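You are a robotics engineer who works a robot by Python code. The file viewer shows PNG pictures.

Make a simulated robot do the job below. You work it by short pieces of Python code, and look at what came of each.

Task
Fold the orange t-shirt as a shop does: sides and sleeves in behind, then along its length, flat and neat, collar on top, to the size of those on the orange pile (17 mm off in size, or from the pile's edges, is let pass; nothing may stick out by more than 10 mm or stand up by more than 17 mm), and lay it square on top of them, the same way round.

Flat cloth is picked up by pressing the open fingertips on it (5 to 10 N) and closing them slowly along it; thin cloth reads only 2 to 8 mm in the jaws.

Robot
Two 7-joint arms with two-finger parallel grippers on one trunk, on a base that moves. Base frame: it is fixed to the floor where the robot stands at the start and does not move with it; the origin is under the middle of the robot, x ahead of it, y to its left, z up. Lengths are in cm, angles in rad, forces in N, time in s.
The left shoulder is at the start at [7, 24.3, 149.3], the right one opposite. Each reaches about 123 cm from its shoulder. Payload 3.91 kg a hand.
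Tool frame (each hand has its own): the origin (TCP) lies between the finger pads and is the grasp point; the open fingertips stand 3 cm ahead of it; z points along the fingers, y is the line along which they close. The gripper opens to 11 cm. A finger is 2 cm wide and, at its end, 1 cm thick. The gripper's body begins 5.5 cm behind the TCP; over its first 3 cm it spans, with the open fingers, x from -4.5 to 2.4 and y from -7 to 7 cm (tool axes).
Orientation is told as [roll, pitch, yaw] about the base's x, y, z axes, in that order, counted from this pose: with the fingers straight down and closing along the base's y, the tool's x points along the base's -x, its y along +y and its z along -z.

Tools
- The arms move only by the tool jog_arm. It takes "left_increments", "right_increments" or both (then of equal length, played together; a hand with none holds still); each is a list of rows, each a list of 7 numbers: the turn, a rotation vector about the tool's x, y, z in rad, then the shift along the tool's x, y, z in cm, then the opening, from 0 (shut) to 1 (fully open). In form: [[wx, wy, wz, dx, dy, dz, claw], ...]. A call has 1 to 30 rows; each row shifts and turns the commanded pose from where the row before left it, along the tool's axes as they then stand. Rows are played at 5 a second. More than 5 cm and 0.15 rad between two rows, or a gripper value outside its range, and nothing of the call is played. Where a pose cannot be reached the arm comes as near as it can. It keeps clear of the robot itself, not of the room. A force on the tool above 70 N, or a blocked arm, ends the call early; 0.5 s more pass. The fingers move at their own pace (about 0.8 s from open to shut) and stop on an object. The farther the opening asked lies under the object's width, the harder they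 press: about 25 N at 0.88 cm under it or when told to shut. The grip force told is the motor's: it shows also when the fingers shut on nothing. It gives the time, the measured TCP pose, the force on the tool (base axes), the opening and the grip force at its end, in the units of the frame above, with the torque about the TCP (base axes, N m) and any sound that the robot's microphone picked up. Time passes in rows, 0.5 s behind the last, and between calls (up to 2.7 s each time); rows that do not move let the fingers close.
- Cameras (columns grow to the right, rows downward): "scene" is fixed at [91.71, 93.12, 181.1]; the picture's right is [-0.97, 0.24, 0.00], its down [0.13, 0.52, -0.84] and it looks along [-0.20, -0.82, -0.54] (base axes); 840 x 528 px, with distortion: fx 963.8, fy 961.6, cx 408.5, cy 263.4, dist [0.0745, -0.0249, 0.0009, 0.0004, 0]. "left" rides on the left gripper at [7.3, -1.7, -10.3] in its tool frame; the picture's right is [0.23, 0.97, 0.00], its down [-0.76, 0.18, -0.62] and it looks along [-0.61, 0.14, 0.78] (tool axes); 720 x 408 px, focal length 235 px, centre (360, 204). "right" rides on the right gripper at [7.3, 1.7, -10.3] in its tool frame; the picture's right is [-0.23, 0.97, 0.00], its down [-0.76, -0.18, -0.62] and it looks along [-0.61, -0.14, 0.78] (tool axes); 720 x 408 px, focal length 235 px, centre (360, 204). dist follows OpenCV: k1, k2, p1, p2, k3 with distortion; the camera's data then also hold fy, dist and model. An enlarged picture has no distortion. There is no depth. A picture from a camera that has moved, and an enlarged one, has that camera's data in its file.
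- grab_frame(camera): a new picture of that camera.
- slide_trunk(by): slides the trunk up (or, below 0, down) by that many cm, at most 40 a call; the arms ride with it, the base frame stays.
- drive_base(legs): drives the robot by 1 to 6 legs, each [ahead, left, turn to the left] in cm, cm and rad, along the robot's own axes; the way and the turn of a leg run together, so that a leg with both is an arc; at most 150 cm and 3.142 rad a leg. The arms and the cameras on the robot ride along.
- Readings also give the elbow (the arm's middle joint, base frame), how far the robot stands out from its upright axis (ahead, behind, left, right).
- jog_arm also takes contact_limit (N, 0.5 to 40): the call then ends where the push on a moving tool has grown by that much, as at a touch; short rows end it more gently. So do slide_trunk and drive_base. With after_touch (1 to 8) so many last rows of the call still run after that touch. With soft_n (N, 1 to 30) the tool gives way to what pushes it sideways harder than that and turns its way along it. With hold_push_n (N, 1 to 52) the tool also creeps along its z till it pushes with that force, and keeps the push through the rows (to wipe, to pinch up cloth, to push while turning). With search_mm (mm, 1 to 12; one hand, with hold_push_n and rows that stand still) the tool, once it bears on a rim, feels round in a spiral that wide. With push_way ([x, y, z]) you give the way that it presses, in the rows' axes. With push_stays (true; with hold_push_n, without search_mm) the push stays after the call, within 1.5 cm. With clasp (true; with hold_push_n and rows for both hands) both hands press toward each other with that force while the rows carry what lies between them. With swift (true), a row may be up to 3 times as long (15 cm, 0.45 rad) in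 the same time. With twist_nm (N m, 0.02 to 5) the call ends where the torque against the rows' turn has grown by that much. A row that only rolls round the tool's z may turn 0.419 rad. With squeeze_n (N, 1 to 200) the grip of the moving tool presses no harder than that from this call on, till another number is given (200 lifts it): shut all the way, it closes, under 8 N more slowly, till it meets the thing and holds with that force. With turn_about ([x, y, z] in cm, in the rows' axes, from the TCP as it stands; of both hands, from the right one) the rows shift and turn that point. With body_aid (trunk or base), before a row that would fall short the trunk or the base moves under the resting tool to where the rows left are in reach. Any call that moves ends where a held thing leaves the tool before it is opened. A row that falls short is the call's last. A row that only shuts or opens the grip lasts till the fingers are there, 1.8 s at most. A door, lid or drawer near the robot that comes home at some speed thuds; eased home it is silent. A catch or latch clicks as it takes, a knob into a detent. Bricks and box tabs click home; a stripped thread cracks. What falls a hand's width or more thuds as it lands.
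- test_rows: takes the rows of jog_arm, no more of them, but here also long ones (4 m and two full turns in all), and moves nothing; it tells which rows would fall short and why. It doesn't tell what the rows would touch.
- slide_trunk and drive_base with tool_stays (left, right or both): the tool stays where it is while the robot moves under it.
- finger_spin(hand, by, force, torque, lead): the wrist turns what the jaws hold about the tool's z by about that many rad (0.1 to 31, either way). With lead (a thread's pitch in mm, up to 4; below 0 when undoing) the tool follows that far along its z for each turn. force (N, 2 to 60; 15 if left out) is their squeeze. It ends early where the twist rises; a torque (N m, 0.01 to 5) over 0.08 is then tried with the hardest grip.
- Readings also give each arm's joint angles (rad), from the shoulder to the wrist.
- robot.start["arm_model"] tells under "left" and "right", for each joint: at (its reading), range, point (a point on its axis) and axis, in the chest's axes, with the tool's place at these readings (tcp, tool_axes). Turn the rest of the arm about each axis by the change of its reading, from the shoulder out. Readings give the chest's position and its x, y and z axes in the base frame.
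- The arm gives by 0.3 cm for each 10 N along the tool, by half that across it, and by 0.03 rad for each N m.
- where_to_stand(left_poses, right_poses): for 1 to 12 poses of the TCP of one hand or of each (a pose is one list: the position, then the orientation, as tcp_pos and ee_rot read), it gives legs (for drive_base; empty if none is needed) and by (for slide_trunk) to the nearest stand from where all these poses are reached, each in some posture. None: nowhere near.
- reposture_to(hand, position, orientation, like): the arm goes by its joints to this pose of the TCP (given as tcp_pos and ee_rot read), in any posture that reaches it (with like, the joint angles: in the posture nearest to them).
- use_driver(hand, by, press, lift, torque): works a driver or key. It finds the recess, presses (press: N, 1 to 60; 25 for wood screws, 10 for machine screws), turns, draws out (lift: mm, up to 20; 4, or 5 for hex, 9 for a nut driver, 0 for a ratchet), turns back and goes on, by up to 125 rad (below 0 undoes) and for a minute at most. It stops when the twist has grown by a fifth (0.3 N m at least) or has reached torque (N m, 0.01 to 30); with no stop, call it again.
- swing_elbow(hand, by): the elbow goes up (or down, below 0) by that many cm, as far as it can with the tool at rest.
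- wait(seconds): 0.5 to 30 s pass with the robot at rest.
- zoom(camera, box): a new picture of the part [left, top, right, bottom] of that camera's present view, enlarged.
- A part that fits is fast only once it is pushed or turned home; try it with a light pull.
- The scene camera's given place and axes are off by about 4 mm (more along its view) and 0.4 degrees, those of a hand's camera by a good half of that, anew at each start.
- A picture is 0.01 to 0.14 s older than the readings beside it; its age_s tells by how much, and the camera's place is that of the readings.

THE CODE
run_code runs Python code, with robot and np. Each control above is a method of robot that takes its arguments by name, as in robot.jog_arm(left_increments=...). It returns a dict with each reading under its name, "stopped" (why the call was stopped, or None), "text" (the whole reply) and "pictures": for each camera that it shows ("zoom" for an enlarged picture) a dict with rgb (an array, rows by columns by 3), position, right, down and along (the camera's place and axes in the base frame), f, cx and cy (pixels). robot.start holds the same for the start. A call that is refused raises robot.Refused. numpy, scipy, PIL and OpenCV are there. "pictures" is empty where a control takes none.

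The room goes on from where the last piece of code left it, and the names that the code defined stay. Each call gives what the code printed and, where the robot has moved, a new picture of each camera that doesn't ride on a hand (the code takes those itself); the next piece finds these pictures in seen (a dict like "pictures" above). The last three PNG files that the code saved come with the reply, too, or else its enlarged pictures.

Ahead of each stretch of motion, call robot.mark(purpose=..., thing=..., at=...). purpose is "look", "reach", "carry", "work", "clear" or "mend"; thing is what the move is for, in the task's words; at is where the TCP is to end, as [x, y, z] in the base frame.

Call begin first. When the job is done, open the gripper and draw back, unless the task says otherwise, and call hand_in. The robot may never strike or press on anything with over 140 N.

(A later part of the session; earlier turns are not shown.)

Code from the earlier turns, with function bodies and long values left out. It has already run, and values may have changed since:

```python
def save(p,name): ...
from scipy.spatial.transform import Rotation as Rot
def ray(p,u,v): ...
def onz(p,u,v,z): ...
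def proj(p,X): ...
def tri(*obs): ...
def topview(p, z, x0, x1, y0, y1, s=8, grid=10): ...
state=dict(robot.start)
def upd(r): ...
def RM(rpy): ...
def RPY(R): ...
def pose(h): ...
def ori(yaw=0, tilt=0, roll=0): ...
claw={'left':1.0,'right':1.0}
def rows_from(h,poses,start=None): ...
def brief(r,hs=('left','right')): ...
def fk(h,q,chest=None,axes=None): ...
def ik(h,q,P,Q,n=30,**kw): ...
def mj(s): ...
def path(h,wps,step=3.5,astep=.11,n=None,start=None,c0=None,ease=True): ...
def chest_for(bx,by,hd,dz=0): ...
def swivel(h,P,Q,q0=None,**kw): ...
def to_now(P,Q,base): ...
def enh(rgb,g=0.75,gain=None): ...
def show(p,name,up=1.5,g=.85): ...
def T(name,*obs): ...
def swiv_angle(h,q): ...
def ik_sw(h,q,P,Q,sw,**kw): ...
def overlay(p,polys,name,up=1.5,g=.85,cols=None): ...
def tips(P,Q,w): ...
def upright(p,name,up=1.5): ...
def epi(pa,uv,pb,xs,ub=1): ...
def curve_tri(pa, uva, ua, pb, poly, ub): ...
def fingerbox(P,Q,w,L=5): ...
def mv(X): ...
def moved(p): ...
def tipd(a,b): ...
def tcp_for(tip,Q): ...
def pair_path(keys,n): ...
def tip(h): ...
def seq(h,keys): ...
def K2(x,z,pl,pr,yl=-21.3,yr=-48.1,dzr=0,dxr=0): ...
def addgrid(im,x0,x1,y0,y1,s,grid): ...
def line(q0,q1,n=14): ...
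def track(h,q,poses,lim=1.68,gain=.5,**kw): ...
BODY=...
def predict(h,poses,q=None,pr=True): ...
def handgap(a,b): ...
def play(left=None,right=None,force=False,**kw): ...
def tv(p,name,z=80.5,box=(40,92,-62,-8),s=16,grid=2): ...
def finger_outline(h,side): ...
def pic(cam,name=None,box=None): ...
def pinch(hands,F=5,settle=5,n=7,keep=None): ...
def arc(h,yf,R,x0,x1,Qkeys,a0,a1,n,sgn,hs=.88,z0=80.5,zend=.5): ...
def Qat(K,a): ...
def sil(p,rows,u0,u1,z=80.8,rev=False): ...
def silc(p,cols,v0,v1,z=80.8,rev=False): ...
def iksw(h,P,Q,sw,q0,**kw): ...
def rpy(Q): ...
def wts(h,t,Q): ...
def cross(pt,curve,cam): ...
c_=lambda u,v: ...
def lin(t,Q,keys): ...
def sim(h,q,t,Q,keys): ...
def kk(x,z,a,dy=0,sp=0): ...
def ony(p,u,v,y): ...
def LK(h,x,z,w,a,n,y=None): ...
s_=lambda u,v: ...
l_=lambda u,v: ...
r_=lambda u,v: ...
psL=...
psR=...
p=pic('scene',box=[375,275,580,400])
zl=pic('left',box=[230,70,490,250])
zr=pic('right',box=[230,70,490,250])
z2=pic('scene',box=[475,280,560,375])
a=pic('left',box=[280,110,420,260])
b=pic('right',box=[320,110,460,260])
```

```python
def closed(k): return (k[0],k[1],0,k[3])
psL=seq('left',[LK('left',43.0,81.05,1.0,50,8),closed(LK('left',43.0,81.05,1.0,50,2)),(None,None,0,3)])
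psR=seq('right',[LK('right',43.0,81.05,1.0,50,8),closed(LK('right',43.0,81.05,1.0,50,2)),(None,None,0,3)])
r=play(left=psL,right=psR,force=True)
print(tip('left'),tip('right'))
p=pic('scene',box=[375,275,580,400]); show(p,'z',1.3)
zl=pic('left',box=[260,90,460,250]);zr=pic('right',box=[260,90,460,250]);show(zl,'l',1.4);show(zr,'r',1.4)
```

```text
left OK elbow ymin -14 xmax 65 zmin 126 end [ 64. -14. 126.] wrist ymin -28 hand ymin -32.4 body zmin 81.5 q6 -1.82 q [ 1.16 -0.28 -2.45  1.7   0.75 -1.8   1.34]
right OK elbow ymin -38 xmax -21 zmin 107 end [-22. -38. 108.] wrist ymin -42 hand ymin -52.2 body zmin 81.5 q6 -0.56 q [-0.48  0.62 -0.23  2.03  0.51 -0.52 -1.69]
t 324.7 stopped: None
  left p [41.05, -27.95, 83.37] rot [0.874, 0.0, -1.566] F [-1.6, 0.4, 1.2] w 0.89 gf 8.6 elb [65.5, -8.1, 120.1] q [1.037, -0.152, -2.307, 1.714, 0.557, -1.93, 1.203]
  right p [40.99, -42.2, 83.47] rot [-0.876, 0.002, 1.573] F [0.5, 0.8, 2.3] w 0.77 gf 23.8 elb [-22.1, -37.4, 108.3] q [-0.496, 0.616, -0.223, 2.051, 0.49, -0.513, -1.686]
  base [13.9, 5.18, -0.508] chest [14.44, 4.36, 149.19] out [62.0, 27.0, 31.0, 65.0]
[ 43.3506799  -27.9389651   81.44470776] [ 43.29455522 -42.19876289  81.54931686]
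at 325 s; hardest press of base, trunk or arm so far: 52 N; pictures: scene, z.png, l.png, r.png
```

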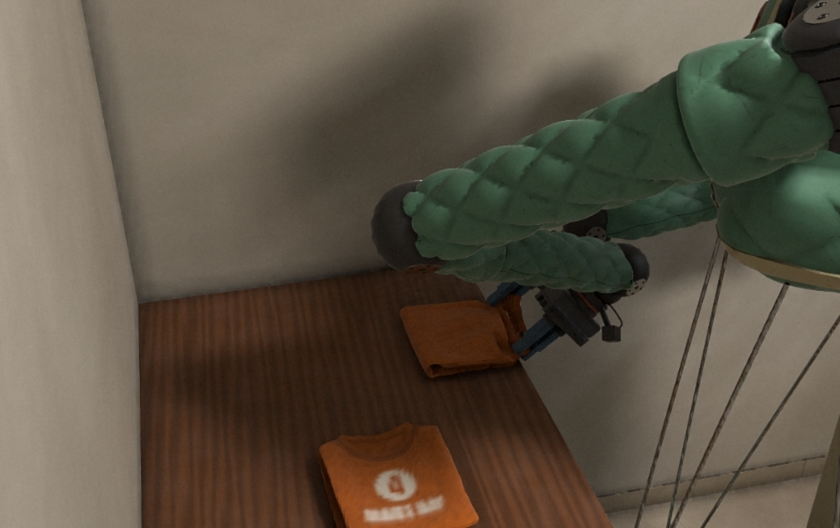

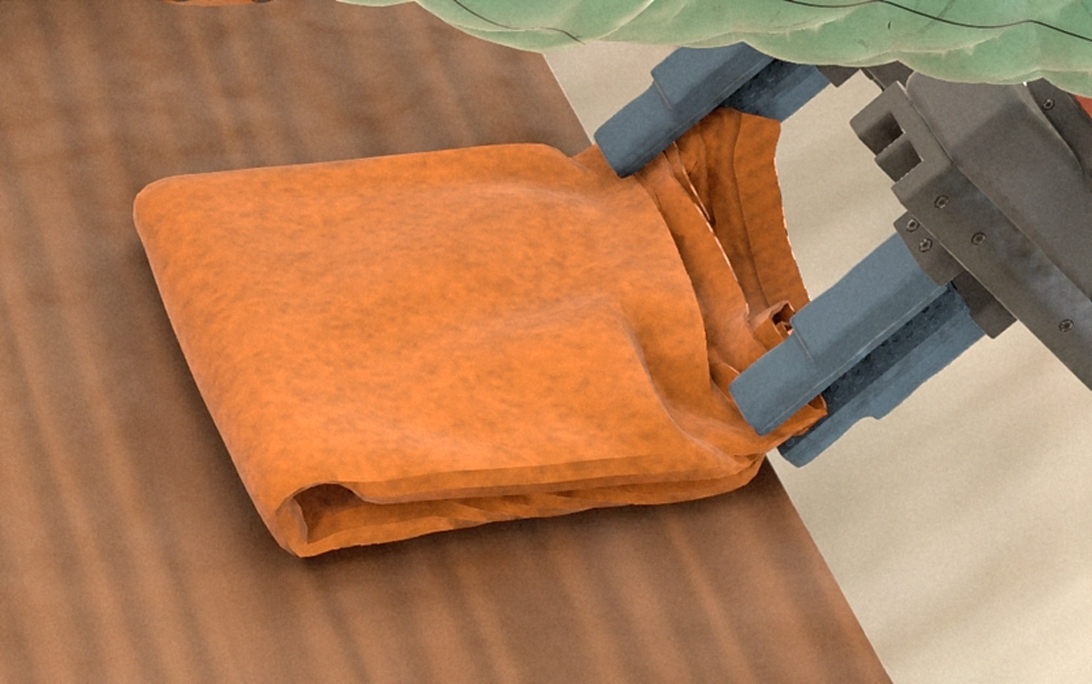

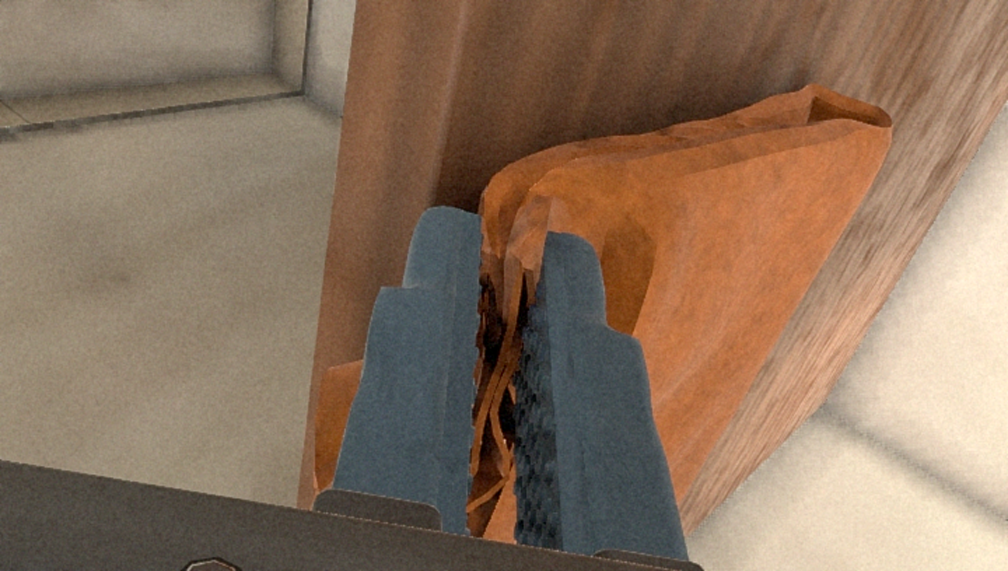

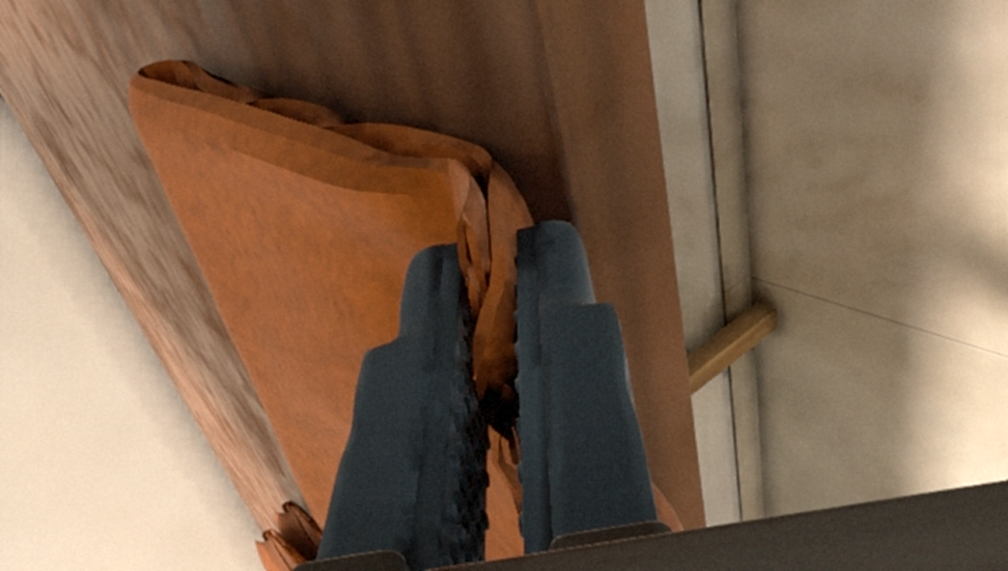

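```python
print(tip('left'),tip('right'),claw)
HS=7.15
def PK(cx,cy,z,psi,a,tilt=0,hs=None):
    hs=HS if hs is None else hs
    s=np.array([-np.sin(np.radians(psi)),np.cos(np.radians(psi)),0]);c=np.array([cx,cy,z])
    return (c+hs*s,ori(-90+psi,tilt,a),c-hs*s,ori(90+psi,-tilt,-a))
def simpair(keys,n=None,qL=None,qR=None,pr=True):
    psL,psR=pair_path(keys,n)
    out={}
    for h,ps in(('left',psL),('right',psR)):
        for lim,g in((1.8,9),(1.97,9)):
            qs=track(h,state[h+'_joint angles'],ps,lim,g);E=np.array([fk(h,x)[2][3] for x in qs]);err=max(np.linalg.norm(fk(h,x)[0]-P[0]) for x,P in zip(qs,ps))
            if pr: print(h,lim,'Ey min %.0f (row %d)'%(E[:,1].min(),E[:,1].argmin()),'Ex max %.0f'%E[:,0].max(),'Ey max %.0f'%E[:,1].max(),'end',E[-1].round(),'q6 %.2f'%min(x[5] for x in qs),'err %.1f'%err,qs[-1].round(2))
    print('n',len(psL),'gap',round(handgap(psL,psR),1)); return psL,psR
A=[PK(45,-35,87,0,48),PK(50,-35,94,0,40),PK(56,-34.5,99.5,0,32),PK(61,-27,102.3,-8,28),PK(67,-12,102.5,-35,22),PK(70,2,102.5,-70,8),PK(70.4,8,102.5,-90,-10)]
psL,psR=simpair(A,45)
for i in (0,15):
    pass
print(robot.test_rows(left_increments=rows_from('left',psL[1::2]+[psL[-1]]),right_increments=rows_from('right',psR[1::2]+[psR[-1]]))['text'])
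```

```text
[ 43.3506799  -27.9389651   81.44470776] [ 43.29455522 -42.19876289  81.54931686] {'left': 0.0, 'right': 0.0}
left 1.8 Ey min -15 (row 1) Ex max 85 Ey max 45 end [ 82.  41. 158.] q6 -1.82 err 1.8 [ 1.89  0.87 -2.56  2.16  1.35 -1.02 -1.38]
left 1.97 Ey min -8 (row 0) Ex max 86 Ey max 45 end [ 82.  41. 158.] q6 -1.93 err 0.8 [ 1.89  0.87 -2.56  2.16  1.35 -1.02 -1.38]
right 1.8 Ey min -45 (row 13) Ex max 14 Ey max 6 end [  9.   6. 101.] q6 -2.00 err 16.3 [-0.3  -0.39 -0.6   1.99 -0.64 -2.   -0.3 ]
right 1.97 Ey min -45 (row 13) Ex max 17 Ey max 3 end [ 15.   3. 100.] q6 -2.00 err 6.4 [-0.15 -0.39 -0.68  1.95 -0.35 -2.   -0.01]
n 45 gap 2.4
every row is in reach
at 325 s; hardest press of base, trunk or arm so far: 52 N; pictures: scene
```

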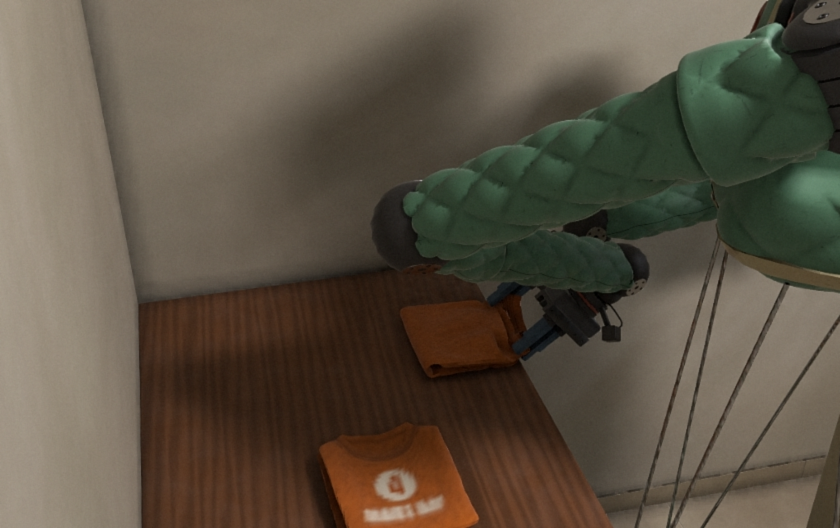

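```python
def fam(h,t,Q,q0,sws):
    out=[]
    for sw in sws:
        q,e=iksw(h,tcp_for(t,Q),Q,sw,q0); E=fk(h,q)[2][3]
        out.append('%d:%s'%(sw,'--' if e>.3 else 'y%.0f/%.2f'%(E[1],q[5])))
    return ' '.join(out)
qR=np.array(state['right_joint angles']);qL=np.array(state['left_joint angles'])
qs=track('right',qR,psR,1.97,9)
print([int(swiv_angle('right',q)) for q in qs]);print([round(q[5],2) for q in qs])
for k in [(56,-34.5,99.5,0,32),(61,-27,102.3,-8,28),(67,-12,102.5,-35,22),(70,2,102.5,-70,8),(70.4,8,102.5,-90,-10),(70.4,8,100,-90,-25),(70.4,8,99,-90,-35),(70.4,0,97,-90,-40),(70.4,-6,90,-90,-48),(70.4,-8.4,84.5,-90,-50),(74,0,102,-70,0),(76,-5,102,-90,-10)]:
    K=PK(*k);print(k,fam('right',K[2],K[3],np.array([.2,.3,-.6,2,.7,-1.7,0]),(-60,-50,-40,-30,-20,-10,0,10,20)))
```

```text
[-55, -54, -53, -52, -51, -49, -48, -46, -45, -43, -42, -40, -39, -38, -35, -33, -31, -29, -26, -24, -21, -18, -15, -13, -10, -8, -6, -3, 1, 5, 11, 17, 22, 24, 25, 25, 25, 25, 25, 25, 25, 25, 25, 25, 25]
[np.float64(-0.55), np.float64(-0.58), np.float64(-0.62), np.float64(-0.66), np.float64(-0.71), np.float64(-0.78), np.float64(-0.85), np.float64(-0.92), np.float64(-0.99), np.float64(-1.07), np.float64(-1.14), np.float64(-1.22), np.float64(-1.3), np.float64(-1.38), np.float64(-1.44), np.float64(-1.49), np.float64(-1.54), np.float64(-1.59), np.float64(-1.64), np.float64(-1.68), np.float64(-1.73), np.float64(-1.77), np.float64(-1.81), np.float64(-1.85), np.float64(-1.89), np.float64(-1.92), np.float64(-1.95), np.float64(-1.98), np.float64(-2.0), np.float64(-2.0), np.float64(-2.0), np.float64(-2.0), np.float64(-2.0), np.float64(-1.99), np.float64(-2.0), np.float64(-2.0), np.float64(-2.0), np.float64(-2.0), np.float64(-2.0), np.float64(-2.0), np.float64(-2.0), np.float64(-2.0), np.float64(-2.0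), np.float64(-2.0), np.float64(-2.0)]
(56, -34.5, 99.5, 0, 32) -60:y-58/-1.21 -50:y-52/-1.30 -40:y-46/-1.38 -30:y-39/-1.45 -20:y-32/-1.52 -10:y-25/-1.58 0:y-18/-1.63 10:y-12/-1.67 20:y-6/-1.70
(61, -27, 102.3, -8, 28) -60:y-61/-1.43 -50:y-55/-1.50 -40:y-49/-1.57 -30:y-42/-1.63 -20:y-35/-1.67 -10:y-27/-1.70 0:y-20/-1.72 10:y-12/-1.73 20:y-5/-1.72
(67, -12, 102.5, -35, 22) -60:y-55/-1.81 -50:y-51/-1.88 -40:y-46/-1.93 -30:y-40/-1.96 -20:y-33/-1.97 -10:y-26/-1.96 0:y-18/-1.92 10:y-11/-1.87 20:y-3/-1.80
(70, 2, 102.5, -70, 8) -60:y-43/-1.88 -50:y-40/-1.99 -40:-- -30:-- -20:-- -10:-- 0:-- 10:-- 20:--
(70.4, 8, 102.5, -90, -10) -60:y-42/-1.60 -50:y-39/-1.72 -40:y-35/-1.84 -30:y-30/-1.94 -20:y-25/-2.01 -10:-- 0:-- 10:-- 20:--
(70.4, 8, 100, -90, -25) -60:y-46/-1.32 -50:y-43/-1.45 -40:y-38/-1.57 -30:y-33/-1.68 -20:y-28/-1.79 -10:y-22/-1.87 0:y-15/-1.95 10:y-8/-2.00 20:--
(70.4, 8, 99, -90, -35) -60:y-48/-1.15 -50:y-44/-1.28 -40:y-40/-1.41 -30:y-35/-1.53 -20:y-29/-1.65 -10:y-23/-1.75 0:y-16/-1.84 10:y-9/-1.92 20:y-2/-1.98
(70.4, 0, 97, -90, -40) -60:y-52/-1.10 -50:y-48/-1.24 -40:y-44/-1.38 -30:y-38/-1.51 -20:y-32/-1.63 -10:y-25/-1.75 0:y-18/-1.85 10:y-11/-1.94 20:y-5/-2.01
(70.4, -6, 90, -90, -48) -60:y-53/-1.02 -50:y-49/-1.16 -40:y-44/-1.30 -30:y-39/-1.43 -20:y-33/-1.56 -10:y-26/-1.68 0:y-19/-1.79 10:y-13/-1.89 20:y-7/-1.97
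(70.4, -8.4, 84.5, -90, -50) -60:y-52/-1.00 -50:y-48/-1.14 -40:y-43/-1.27 -30:y-38/-1.40 -20:y-32/-1.52 -10:y-26/-1.64 0:y-20/-1.75 10:y-14/-1.84 20:y-8/-1.93
(74, 0, 102, -70, 0) -60:y-45/-1.76 -50:y-42/-1.88 -40:y-38/-1.98 -30:-- -20:-- -10:-- 0:-- 10:-- 20:--
(76, -5, 102, -90, -10) -60:y-49/-1.61 -50:y-45/-1.73 -40:y-41/-1.85 -30:y-35/-1.95 -20:-- -10:-- 0:-- 10:-- 20:--
at 325 s; hardest press of base, trunk or arm so far: 52 N; pictures: none, as the robot has not moved
```

```python
def PK(cx,cy,z,psi,a,b=0,hs=None):
    """b: the pair as a whole tilts in the packet's plane, left hand higher"""
    hs=HS if hs is None else hs
    d=np.array([np.cos(np.radians(psi)),np.sin(np.radians(psi)),0]);Rb=Rot.from_rotvec(d*np.radians(b)).as_matrix()
    s=Rb@np.array([-d[1],d[0],0]);c=np.array([cx,cy,z])
    return (c+hs*s,Rb@ori(-90+psi,0,a),c-hs*s,Rb@ori(90+psi,0,-a))
def ev(keys,n=50):
    psL,psR=pair_path([PK(*k) for k in keys],n)
    for h,ps in(('right',psR),('left',psL)):
        qs=track(h,state[h+'_joint angles'],ps,2.5,0);E=np.array([fk(h,x)[2][3] for x in qs]);err=max(np.linalg.norm(fk(h,x)[0]-P[0]) for x,P in zip(qs,ps))
        print(' ',h,'err %.1f'%err,'sw',[int(swiv_angle(h,q)) for q in qs[::5]+[qs[-1]]],'q6',[float(round(q[5],2)) for q in qs[::5]+[qs[-1]]],'Ey',int(E[:,1].min()),int(E[:,1].max()),'Ex',int(E[:,0].max()),'qend',qs[-1].round(2))
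    return psL,psR
L0=[(45,-35,87,0,48),(50,-35,94,0,40),(57,-35,98.5,0,32)]
for c in ([(68,-32,99.5,-10,25,0),(77,-26,99.5,-45,5,0),(76,-22,100,-85,-18,0),(72,-14,102.5,-90,-25,0),(70.4,9,102.5,-90,-25,0)],
          [(68,-32,99.5,-10,25,3),(76,-26,100,-45,5,8),(75,-22,101,-85,-18,3),(71,-14,102.5,-90,-25,0),(70.4,9,102.5,-90,-25,0)],
          [(65,-31,100.5,-10,25,4),(72,-22,102.5,-40,8,10),(73,-10,103,-75,-15,6),(70.4,9,102.5,-90,-25,0)],
          [(68,-32,99.5,-10,25,3),(80,-24,100,-40,10,4),(80,-14,102.5,-75,-12,4),(70.4,9,102.5,-90,-25,0)]):
    print(c);ev(L0+c)
```

```text
[(68, -32, 99.5, -10, 25, 0), (77, -26, 99.5, -45, 5, 0), (76, -22, 100, -85, -18, 0), (72, -14, 102.5, -90, -25, 0), (70.4, 9, 102.5, -90, -25, 0)]
  right err 3.2 sw [-55, -48, -39, -29, -19, -8, -3, -11, -11, -7, -5] q6 [-0.55, -0.85, -1.27, -1.56, -1.84, -2.0, -2.0, -2.0, -2.0, -1.97, -1.95] Ey -44 -17 Ex 26 qend [ 0.2  -0.11 -0.88  1.96  0.53 -1.95  0.63]
  left err 0.0 sw [90, 92, 95, 101, 107, 112, 114, 117, 119, 120, 120] q6 [-1.92, -1.9, -1.74, -1.47, -1.13, -1.02, -1.2, -1.35, -1.36, -1.34, -1.33] Ey -7 38 Ex 85 qend [ 1.76  0.83 -2.41  2.1   1.4  -1.33 -1.37]
[(68, -32, 99.5, -10, 25, 3), (76, -26, 100, -45, 5, 8), (75, -22, 101, -85, -18, 3), (71, -14, 102.5, -90, -25, 0), (70.4, 9, 102.5, -90, -25, 0)]
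  right err 2.8 sw [-55, -48, -39, -30, -19, -7, 0, -7, -11, -7, -5] q6 [-0.55, -0.84, -1.26, -1.53, -1.78, -1.99, -2.0, -2.0, -2.0, -1.97, -1.95] Ey -44 -17 Ex 24 qend [ 0.2  -0.11 -0.87  1.96  0.52 -1.95  0.63]
  left err 0.0 sw [90, 92, 95, 101, 107, 112, 114, 115, 117, 118, 119] q6 [-1.92, -1.9, -1.75, -1.51, -1.24, -1.14, -1.26, -1.38, -1.38, -1.36, -1.36] Ey -7 38 Ex 85 qend [ 1.74  0.85 -2.38  2.1   1.39 -1.36 -1.38]
[(65, -31, 100.5, -10, 25, 4), (72, -22, 102.5, -40, 8, 10), (73, -10, 103, -75, -15, 6), (70.4, 9, 102.5, -90, -25, 0)]
  right err 2.7 sw [-55, -49, -42, -34, -24, -12, -2, 0, -6, -4, 0] q6 [-0.55, -0.77, -1.12, -1.45, -1.69, -1.92, -2.0, -2.0, -2.0, -2.0, -1.98] Ey -44 -14 Ex 23 qend [ 0.15 -0.15 -0.83  1.96  0.46 -1.98  0.56]
  left err 0.0 sw [90, 91, 93, 97, 103, 109, 112, 115, 117, 118, 119] q6 [-1.92, -1.91, -1.81, -1.63, -1.41, -1.24, -1.21, -1.28, -1.31, -1.34, -1.35] Ey -8 38 Ex 85 qend [ 1.74  0.85 -2.39  2.1   1.39 -1.35 -1.38]
[(68, -32, 99.5, -10, 25, 3), (80, -24, 100, -40, 10, 4), (80, -14, 102.5, -75, -12, 4), (70.4, 9, 102.5, -90, -25, 0)]
  right err 3.0 sw [-55, -49, -41, -32, -22, -12, 0, 8, 7, 3, 4] q6 [-0.55, -0.8, -1.19, -1.48, -1.7, -1.91, -2.0, -2.0, -2.0, -2.0, -2.0] Ey -44 -11 Ex 29 qend [ 0.09 -0.2  -0.79  1.96  0.38 -2.    0.49]
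  left err 0.0 sw [90, 91, 94, 99, 105, 111, 114, 116, 118, 119, 120] q6 [-1.92, -1.91, -1.78, -1.57, -1.3, -1.04, -1.11, -1.23, -1.27, -1.31, -1.34] Ey -7 38 Ex 85 qend [ 1.76  0.84 -2.41  2.1   1.4  -1.34 -1.37]
at 325 s; hardest press of base, trunk or arm so far: 52 N; pictures: none, as the robot has not moved
```

```python
C1=L0+[(66,-26,102.3,-5,33,0),(73,-7,102.5,-18,30,0)]
C2=[(73.5,3,102.5,-52,8,4),(70.4,9,102.5,-90,-25,0)]
psL1,psR1=ev(C1,30)
psL,psR=ev(C1+C2,45)
for k in [C1[-1],(73.2,-2,102.5,-35,19,2),C2[0],(72,6,102.5,-71,-8,2),C2[1]]:
    K=PK(*k);print(k,fam('right',K[2],K[3],np.array([.2,.3,-.6,2,.7,-1.7,0]),(-85,-70,-60,-50,-40,-30,-20,-10,0)))
print(robot.test_rows(left_increments=rows_from('left',psL[1::2]+[psL[-1]]),right_increments=rows_from('right',psR[1::2]+[psR[-1]]))['text'])
```

```text
right err 0.0 sw [-55, -48, -39, -29, -20, -12, -8] q6 [-0.55, -0.83, -1.26, -1.48, -1.6, -1.69, -1.73] Ey -44 -23 Ex 19 qend [ 0.17  0.02 -0.75  2.06 -0.15 -1.73 -1.05]
  left err 0.0 sw [90, 92, 95, 100, 106, 112, 115] q6 [-1.92, -1.9, -1.75, -1.62, -1.49, -1.32, -1.21] Ey -7 41 Ex 85 qend [ 1.63  0.9  -2.36  2.34  0.47 -1.21  0.45]
  right err 3.6 sw [-55, -47, -39, -28, -16, -6, 8, 21, 23, 23] q6 [-0.55, -0.86, -1.3, -1.5, -1.64, -1.77, -1.98, -2.0, -2.0, -2.0] Ey -44 1 Ex 21 qend [-0.1  -0.39 -0.63  1.96  0.05 -2.    0.15]
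  left err 0.7 sw [90, 92, 95, 101, 109, 116, 122, 123, 126, 128] q6 [-1.92, -1.89, -1.73, -1.6, -1.42, -1.15, -0.88, -0.97, -1.11, -1.21] Ey -7 47 Ex 85 qend [ 1.86  0.74 -2.56  2.1   1.46 -1.21 -1.35]
(73, -7, 102.5, -18, 30, 0) -85:y-56/-1.46 -70:y-55/-1.57 -60:y-52/-1.64 -50:y-49/-1.69 -40:y-44/-1.72 -30:y-38/-1.74 -20:y-32/-1.75 -10:y-25/-1.73 0:y-17/-1.70
(73.2, -2, 102.5, -35, 19, 2) -85:y-51/-1.53 -70:y-50/-1.69 -60:y-48/-1.78 -50:y-45/-1.86 -40:y-40/-1.92 -30:y-35/-1.96 -20:y-29/-1.97 -10:y-22/-1.97 0:y-15/-1.94
(73.5, 3, 102.5, -52, 8, 4) -85:y-47/-1.48 -70:y-46/-1.66 -60:y-44/-1.77 -50:y-41/-1.87 -40:y-37/-1.95 -30:y-32/-2.01 -20:-- -10:-- 0:--
(72, 6, 102.5, -71, -8, 2) -85:y-47/-1.30 -70:y-46/-1.51 -60:y-44/-1.64 -50:y-41/-1.76 -40:y-37/-1.87 -30:y-32/-1.97 -20:-- -10:-- 0:--
(70.4, 9, 102.5, -90, -25, 0) -85:y-48/-1.00 -70:y-47/-1.21 -60:y-45/-1.35 -50:y-42/-1.48 -40:y-38/-1.60 -30:y-33/-1.72 -20:y-27/-1.82 -10:y-21/-1.91 0:y-14/-1.98
every row is in reach
at 325 s; hardest press of base, trunk or arm so far: 52 N; pictures: scene
```

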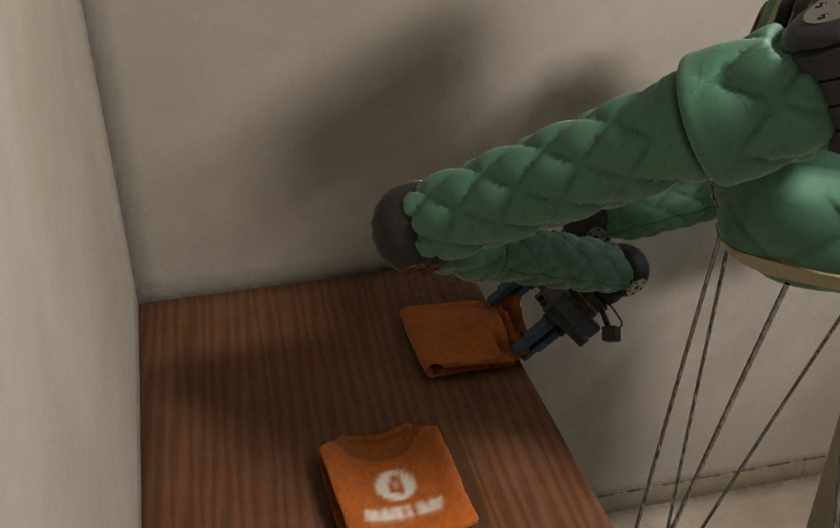

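```python
psL,psR=pair_path([PK(*k) for k in [(45,-35.05,87,0,48),(50,-35,94,0,38),(57,-34.5,98.8,0,28),(64,-28,102.5,-4,28)]],24)
robot.mark(purpose='carry',thing='folded orange t-shirt onto the orange pile',at=[63.3,-10.7,86.4])
r=play(left=psL,right=psR)
print(tip('left'),tip('right'))
p=pic('scene',box=[300,170,560,400]); show(p,'z',1.4)
pl=pic('left');pr=pic('right');show(pl,'l');show(pr,'r')
```

```text
left OK elbow ymin -15 xmax 84 zmin 126 end [ 84.   9. 150.] wrist ymin -28 hand ymin -32.5 body zmin 82.5 q6 -1.82 q [ 1.63  0.29 -2.25  2.16  0.88 -1.37  0.95]
right OK elbow ymin -45 xmax 9 zmin 100 end [  9. -41. 100.] wrist ymin -42 hand ymin -52.2 body zmin 82.5 q6 -1.62 q [ 0.16  0.39 -0.47  2.18  0.36 -1.62 -1.34]
t 330.1 stopped: None
  left p [63.13, -20.67, 105.17] rot [0.485, 0.002, -1.635] F [-1.4, -0.3, -0.4] w 0.86 gf 7.9 elb [84.9, 14.7, 140.8] q [1.44, 0.408, -2.047, 2.183, 0.794, -1.573, 0.813]
  right p [62.25, -35.06, 105.04] rot [-0.487, -0.002, 1.506] F [0.3, 0.2, 0.5] w 0.74 gf 23.5 elb [8.6, -41.5, 99.6] q [0.15, 0.394, -0.468, 2.206, 0.365, -1.628, -1.339]
  base [13.9, 5.18, -0.508] chest [15.1, 4.56, 149.07] out [67.0, 27.0, 51.0, 52.0]
[ 64.52608399 -20.75443808 102.51598046] [ 63.65132745 -35.14561457 102.38878301]
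at 331 s; hardest press of base, trunk or arm so far: 52 N; pictures: scene, z.png, l.png, r.png
```

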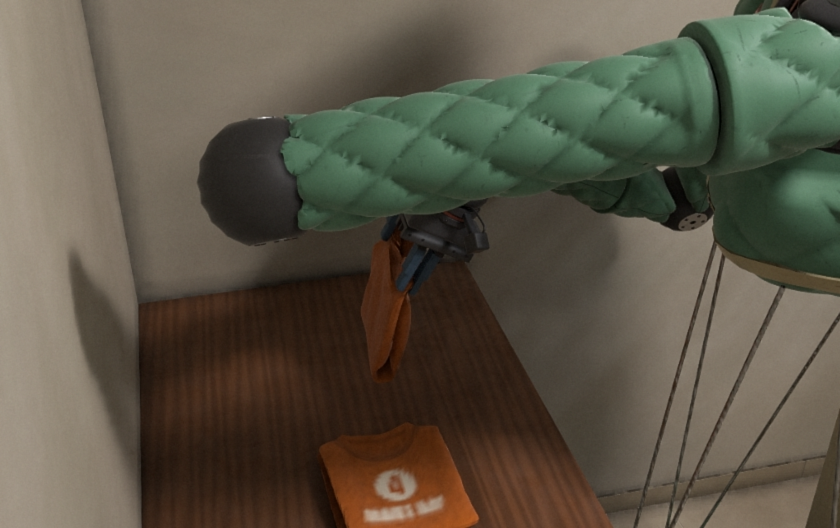

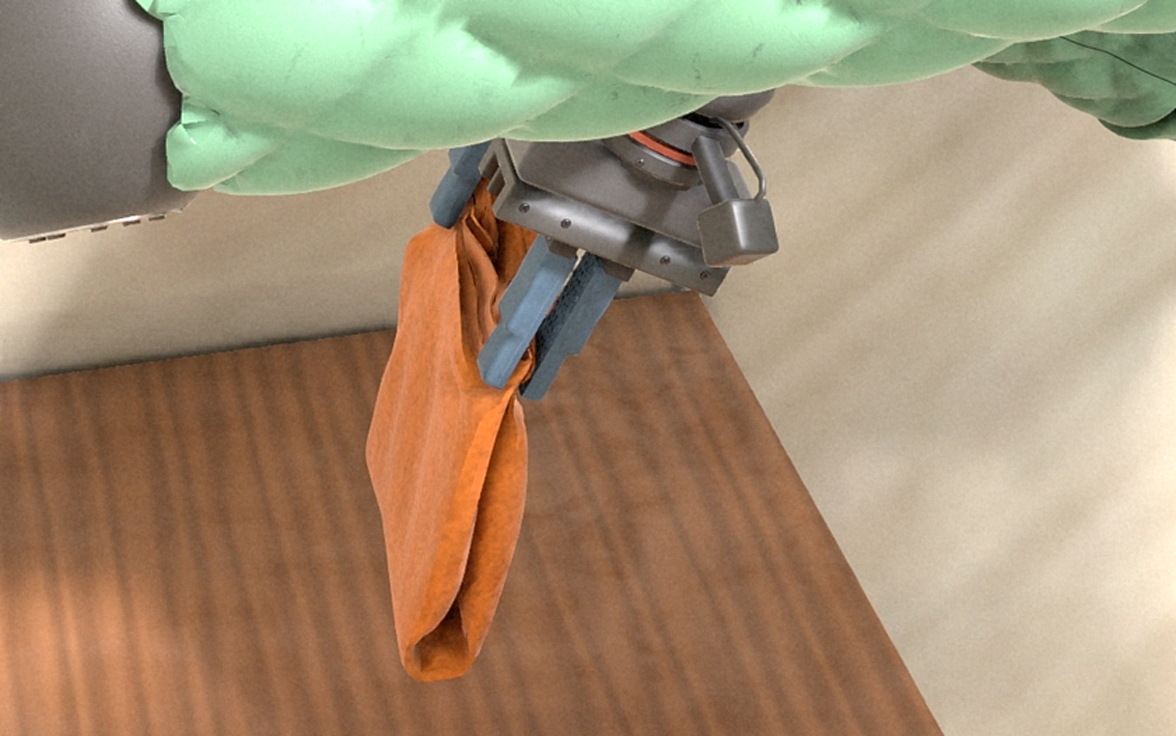

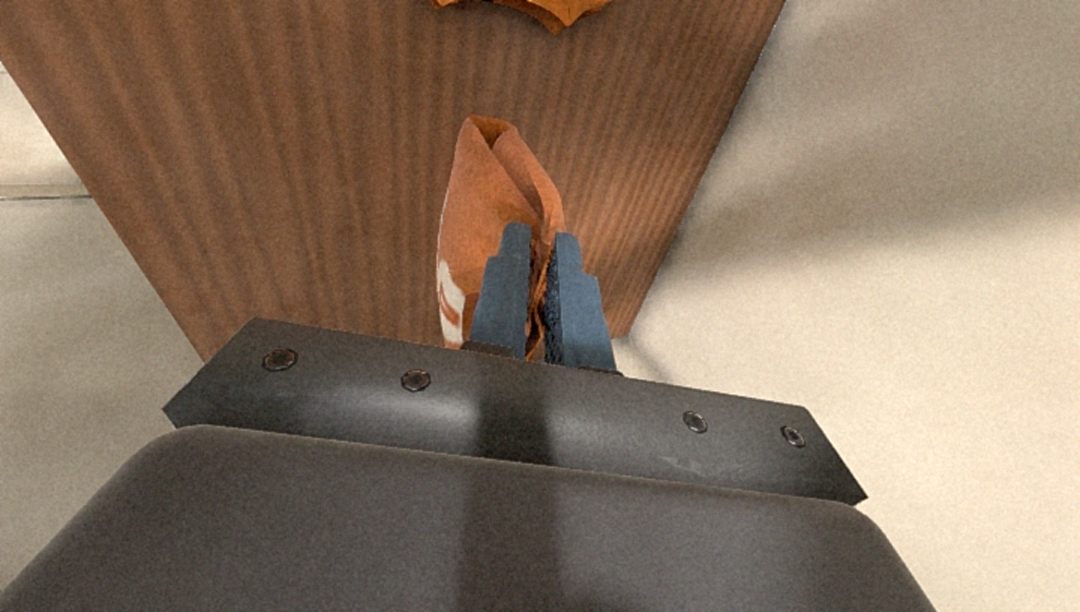

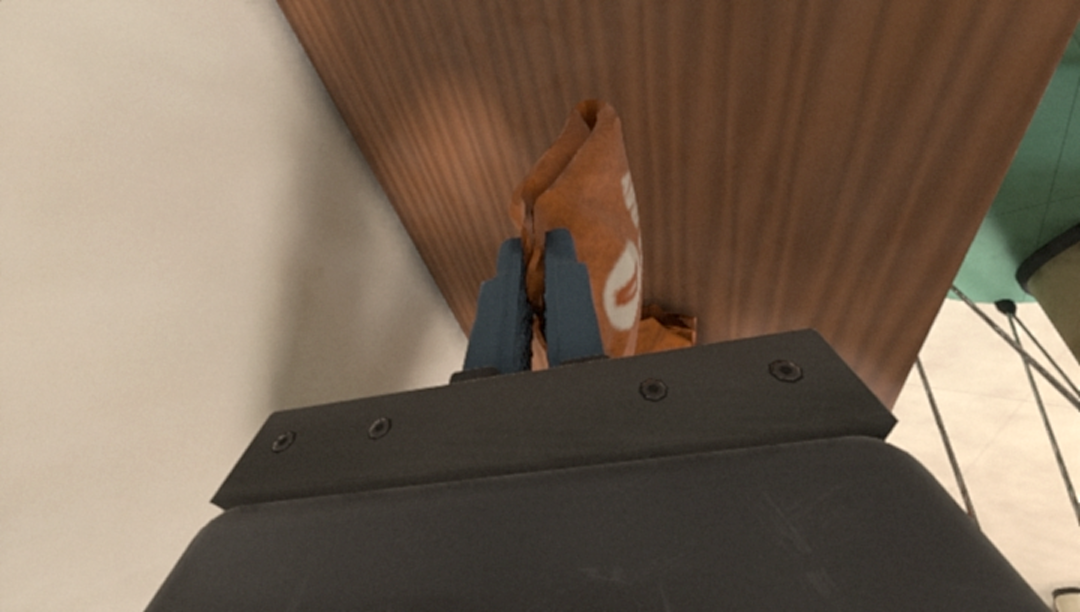

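```python
s_=lambda u,v:(p,u/1.4,v/1.4);l_=lambda u,v:(pl,u/1.5,v/1.5);r_=lambda u,v:(pr,u/1.5,v/1.5)
XB=T('bottom B',s_(437,681),l_(488,117));XA=T('bottom A',s_(368,460),r_(578,103))
if XB[2]>84:
    psL,psR=pair_path([PK(*k) for k in [(69,-19,102.5,-10,31),(73,-7,102.5,-18,30)]],12)
    r=play(left=psL,right=psR)
    if r:
        print(swiv_angle('right',state['right_joint angles']),state['right_elbow'])
        K=PK(73,-7,102.5,-18,30)
        for sw in(-30,-40,-45):
            q,e=iksw('right',*pose('right'),sw,np.array(state['right_joint angles']));print(sw,fk('right',q)[2][3].round(1))
```

```text
bottom B [ 68.3 -19.6  86.7] [0.05 0.05]
bottom A [ 67.9 -37.8  87. ] [0.03 0.03]
left OK elbow ymin 16 xmax 86 zmin 141 end [ 83.  42. 148.] wrist ymin -19 hand ymin -24.3 body zmin 106.2 q6 -1.55 q [ 1.61  0.91 -2.33  2.35  0.47 -1.23  0.44]
right OK elbow ymin -41 xmax 20 zmin 96 end [ 20. -25.  96.] wrist ymin -33 hand ymin -43.8 body zmin 106.2 q6 -1.74 q [ 0.18  0.04 -0.77  2.08 -0.13 -1.74 -1.02]
t 334.2 stopped: None
  left p [73.89, 0.19, 104.93] rot [0.529, -0.007, -1.887] F [-1.5, -0.1, 0.0] w 0.86 gf 7.3 elb [81.3, 44.9, 143.5] q [1.457, 0.976, -2.162, 2.363, 0.449, -1.29, 0.342]
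  right p [69.48, -13.35, 105.08] rot [-0.52, -0.002, 1.251] F [0.1, 0.6, 0.5] w 0.74 gf 23.9 elb [19.1, -25.0, 96.4] q [0.175, 0.044, -0.773, 2.093, -0.138, -1.744, -1.016]
  base [13.9, 5.18, -0.508] chest [15.24, 5.2, 149.2] out [60.0, 27.0, 77.0, 33.0]
-10.33934774209092 [19.1, -25.0, 96.4]
-30 [ 24.  -37.8 101. ]
-40 [ 26.9 -43.5 104.8]
-45 [ 28.5 -46.1 107. ]
at 334 s; hardest press of base, trunk or arm so far: 52 N; pictures: scene
```

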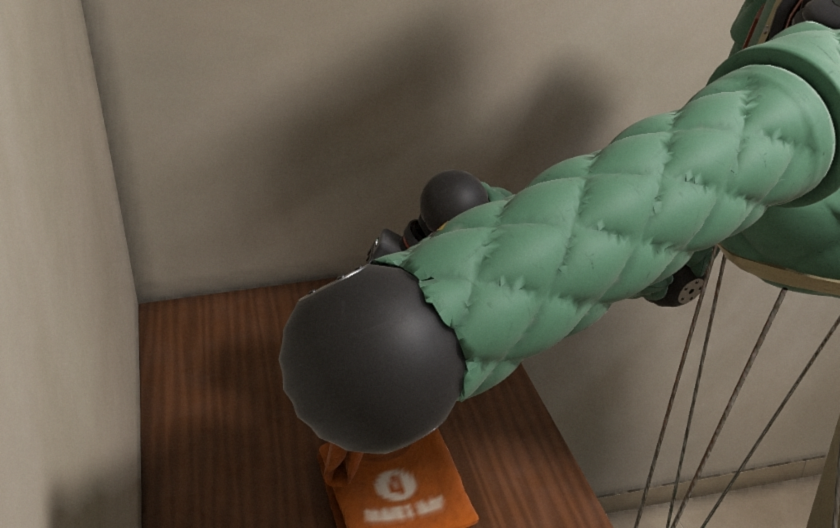

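```python
r=upd(robot.swing_elbow(hand='right',by=8)); brief(r,['right']); print(swiv_angle('right',state['right_joint angles']))
keys=[(73,2,101.8,-50,9,3),(71.2,6.5,101.3,-80,-14,1),(70.3,7.0,101,-91,-24,0)]
psL,psR=ev(keys,20)
predict('left',psL);predict('right',psR)
print(robot.test_rows(left_increments=rows_from('left',psL),right_increments=rows_from('right',psR))['text'])
pl=pic('left');pr=pic('right');show(pl,'l');show(pr,'r')
```

```text
t 336.1 stopped: None
  right p [69.49, -13.47, 105.0] rot [-0.518, -0.002, 1.25] F [0.0, 0.5, 0.0] w 0.74 gf 23.5 elb [26.8, -43.9, 104.5] q [0.529, 0.295, -1.126, 2.093, 0.176, -1.738, -0.546]
  base [13.9, 5.18, -0.508] chest [15.36, 4.92, 149.15] out [60.0, 27.0, 77.0, 45.0]
-39.935047830787035
  right err 1.7 sw [-38, -27, -16, -11, -4] q6 [-1.76, -1.97, -2.0, -2.0, -1.95] Ey -42 -17 Ex 29 qend [ 0.16 -0.09 -0.84  1.98  0.5  -1.95  0.6 ]
  left err 0.0 sw [107, 111, 116, 121, 124] q6 [-1.24, -1.04, -1.02, -1.15, -1.26] Ey 34 50 Ex 85 qend [ 1.78  0.75 -2.46  2.09  1.42 -1.26 -1.34]
left OK elbow ymin 34 xmax 85 zmin 144 end [ 85.  34. 155.] wrist ymin -2 hand ymin -5.1 body zmin 105.9 q6 -1.26 q [ 1.78  0.75 -2.46  2.09  1.42 -1.26 -1.34]
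right OK elbow ymin -45 xmax 42 zmin 103 end [ 32. -37. 104.] wrist ymin -10 hand ymin -21.8 body zmin 105.9 q6 -1.89 q [ 0.54  0.15 -1.19  1.98  0.86 -1.65  0.97]
every row is in reach
at 336 s; hardest press of base, trunk or arm so far: 52 N; pictures: scene, l.png, r.png
```

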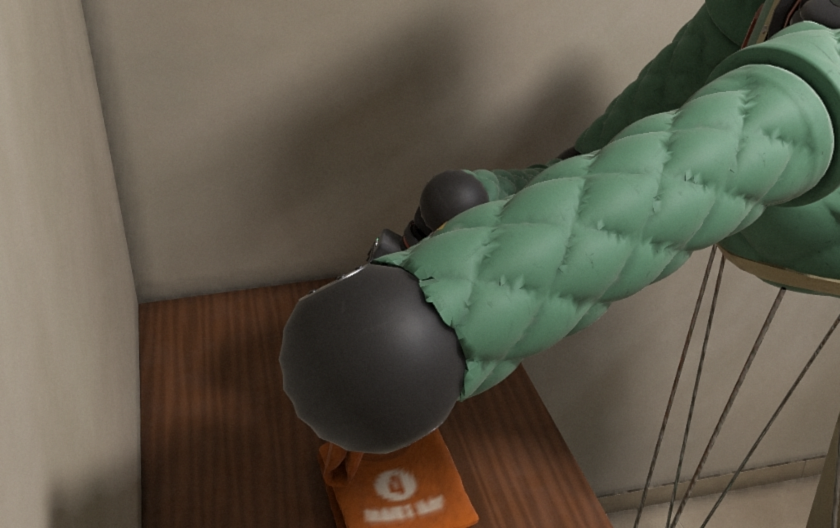

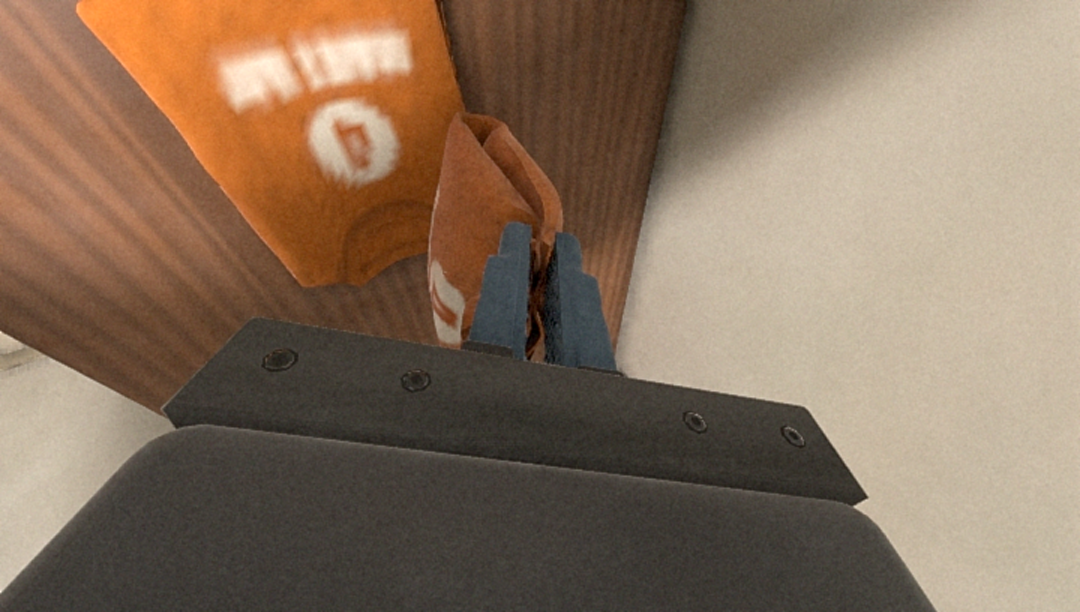

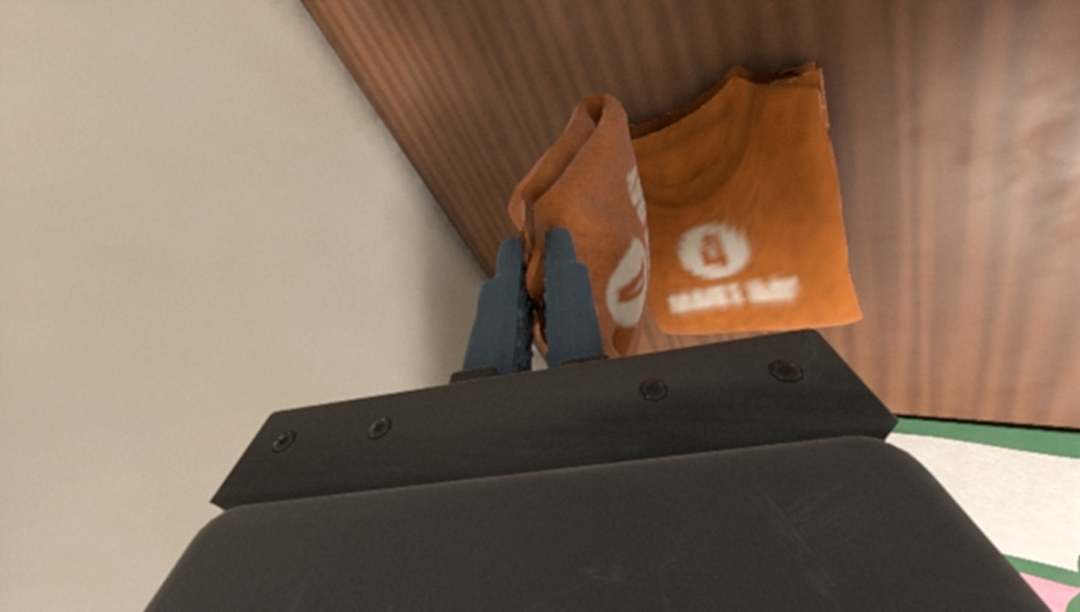

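```python
l_=lambda u,v:(pl,u/1.5,v/1.5);r_=lambda u,v:(pr,u/1.5,v/1.5)
T('fold near',l_(77,10),r_(862,319));T('shoulder near',l_(303,286),r_(817,70));T('collar near',l_(362,285),r_(733,78))
for uv in [(862,319),(760,331),(662,332),(840,200),(828,130)]: print('R',onz(pr,uv[0]/1.5,uv[1]/1.5,82.6).round(1))
for uv in [(437,0),(450,55),(463,110),(190,150),(250,225)]: print('L',onz(pl,uv[0]/1.5,uv[1]/1.5,82.6).round(1))
keys=[(73,2,101.8,-50,9,3),(71.2,6.0,101.3,-79,-14,1),(70.2,6.6,101,-88.3,-24,0)]
psL,psR=pair_path([PK(*k) for k in keys],22)
r=play(left=psL,right=psR)
print(tip('left'),tip('right'),swiv_angle('right',state['right_joint angles']))
pl=pic('left');pr=pic('right');show(pl,'l');show(pr,'r')
```

```text
fold near [61.4  7.3 83.5] [0.04 0.04]
shoulder near [ 61.8 -12.1  82.3] [0.11 0.11]
collar near [ 66.1 -13.9  82.7] [0.05 0.05]
R [61.3  8.1 82.6]
R [69.   9.  82.6]
R [79.   8.6 82.6]
R [61.7 -3.2 82.6]
R [61.8 -8.4 82.6]
L [78.9  5.9 82.6]
L [79.1  2.8 82.6]
L [79.3 -1.  82.6]
L [61.3  0.4 82.6]
L [61.4 -5.3 82.6]
left OK elbow ymin 34 xmax 85 zmin 144 end [ 85.  34. 154.] wrist ymin -2 hand ymin -5.2 body zmin 105.9 q6 -1.26 q [ 1.77  0.75 -2.45  2.08  1.44 -1.26 -1.31]
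right OK elbow ymin -45 xmax 42 zmin 103 end [ 32. -38. 104.] wrist ymin -10 hand ymin -21.9 body zmin 105.9 q6 -1.89 q [ 0.55  0.16 -1.18  1.98  0.89 -1.65  0.93]
t 341.2 stopped: None
  left p [77.37, 5.63, 103.84] rot [-0.422, -0.002, -3.115] F [-0.4, 0.2, -0.6] w 0.84 gf 7.0 elb [83.1, 41.0, 146.6] q [1.555, 0.901, -2.152, 2.107, 1.328, -1.485, -1.339]
  right p [62.96, 5.2, 103.69] rot [0.414, -0.004, 0.028] F [-0.4, 0.3, -0.2] w 0.72 gf 23.4 elb [30.7, -36.6, 102.9] q [0.513, 0.141, -1.164, 1.997, 0.848, -1.688, 0.916]
  base [13.9, 5.18, -0.508] chest [15.4, 5.03, 149.19] out [66.0, 27.0, 74.0, 37.0]
[ 77.33185624   6.85817746 101.10319069] [ 62.93719524   6.40665837 100.94346481] -34.22145208956514
at 342 s; hardest press of base, trunk or arm so far: 52 N; pictures: scene, l.png, r.png
```

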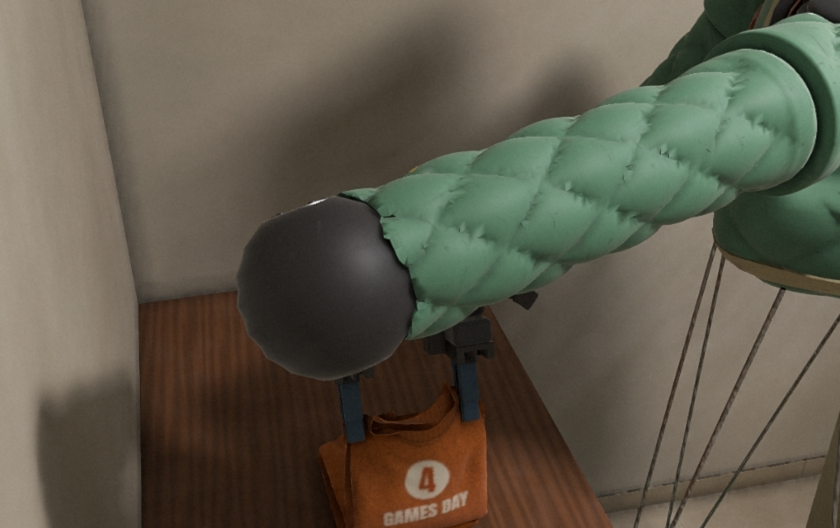

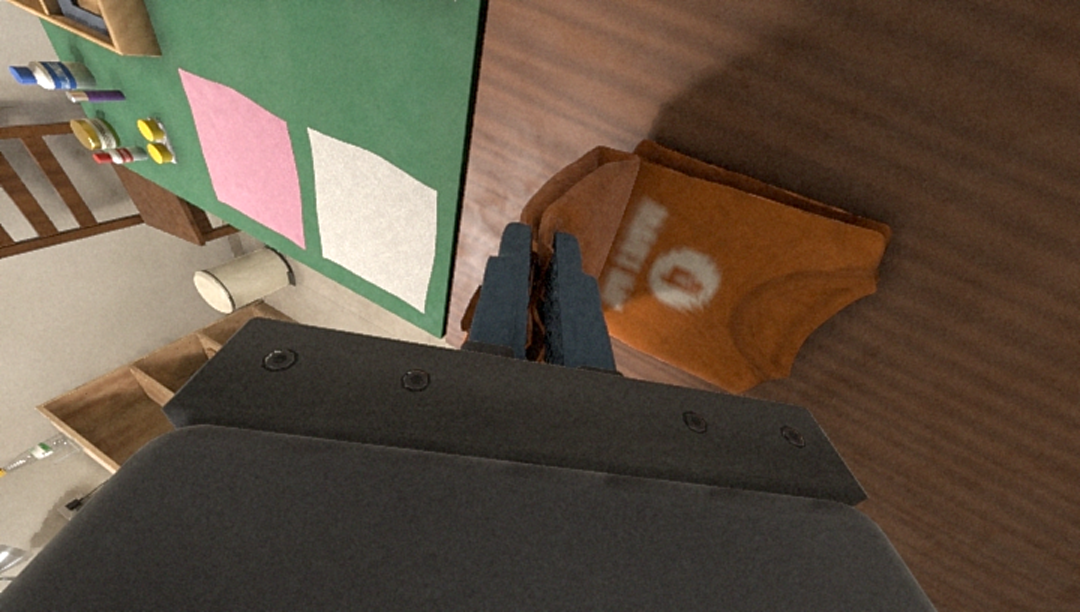

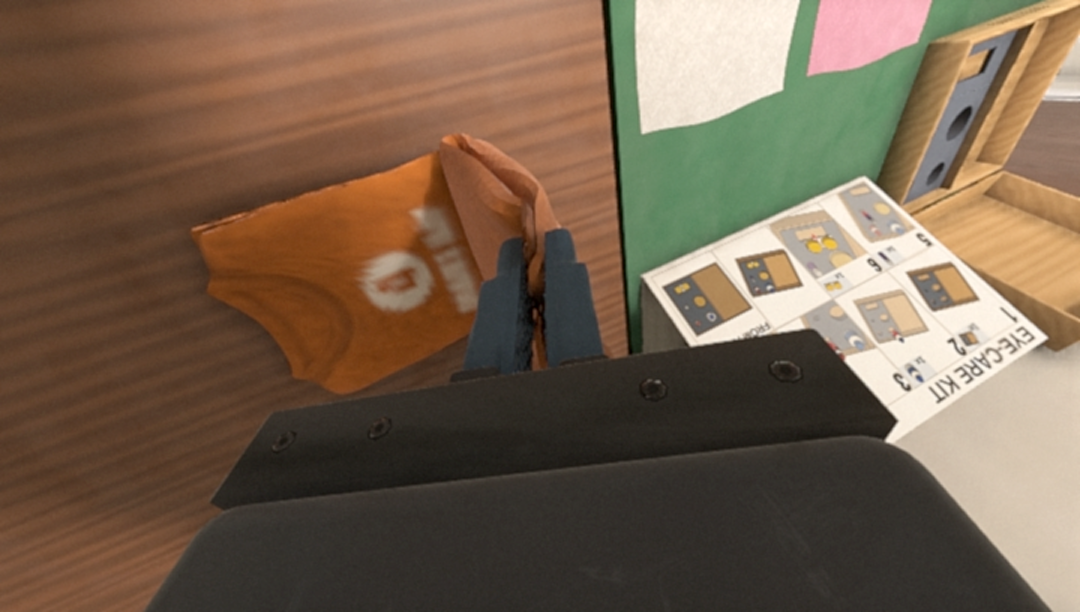

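```python
p=pic('scene',box=[290,360,530,528]); show(p,'z',1.4)
zl=pic('left',box=[330,70,470,170]);zr=pic('right',box=[260,60,400,160]);show(zl,'l',1.4);show(zr,'r',1.4)
```

```text
at 344 s; hardest press of base, trunk or arm so far: 52 N; pictures: z.png, l.png, r.png
```

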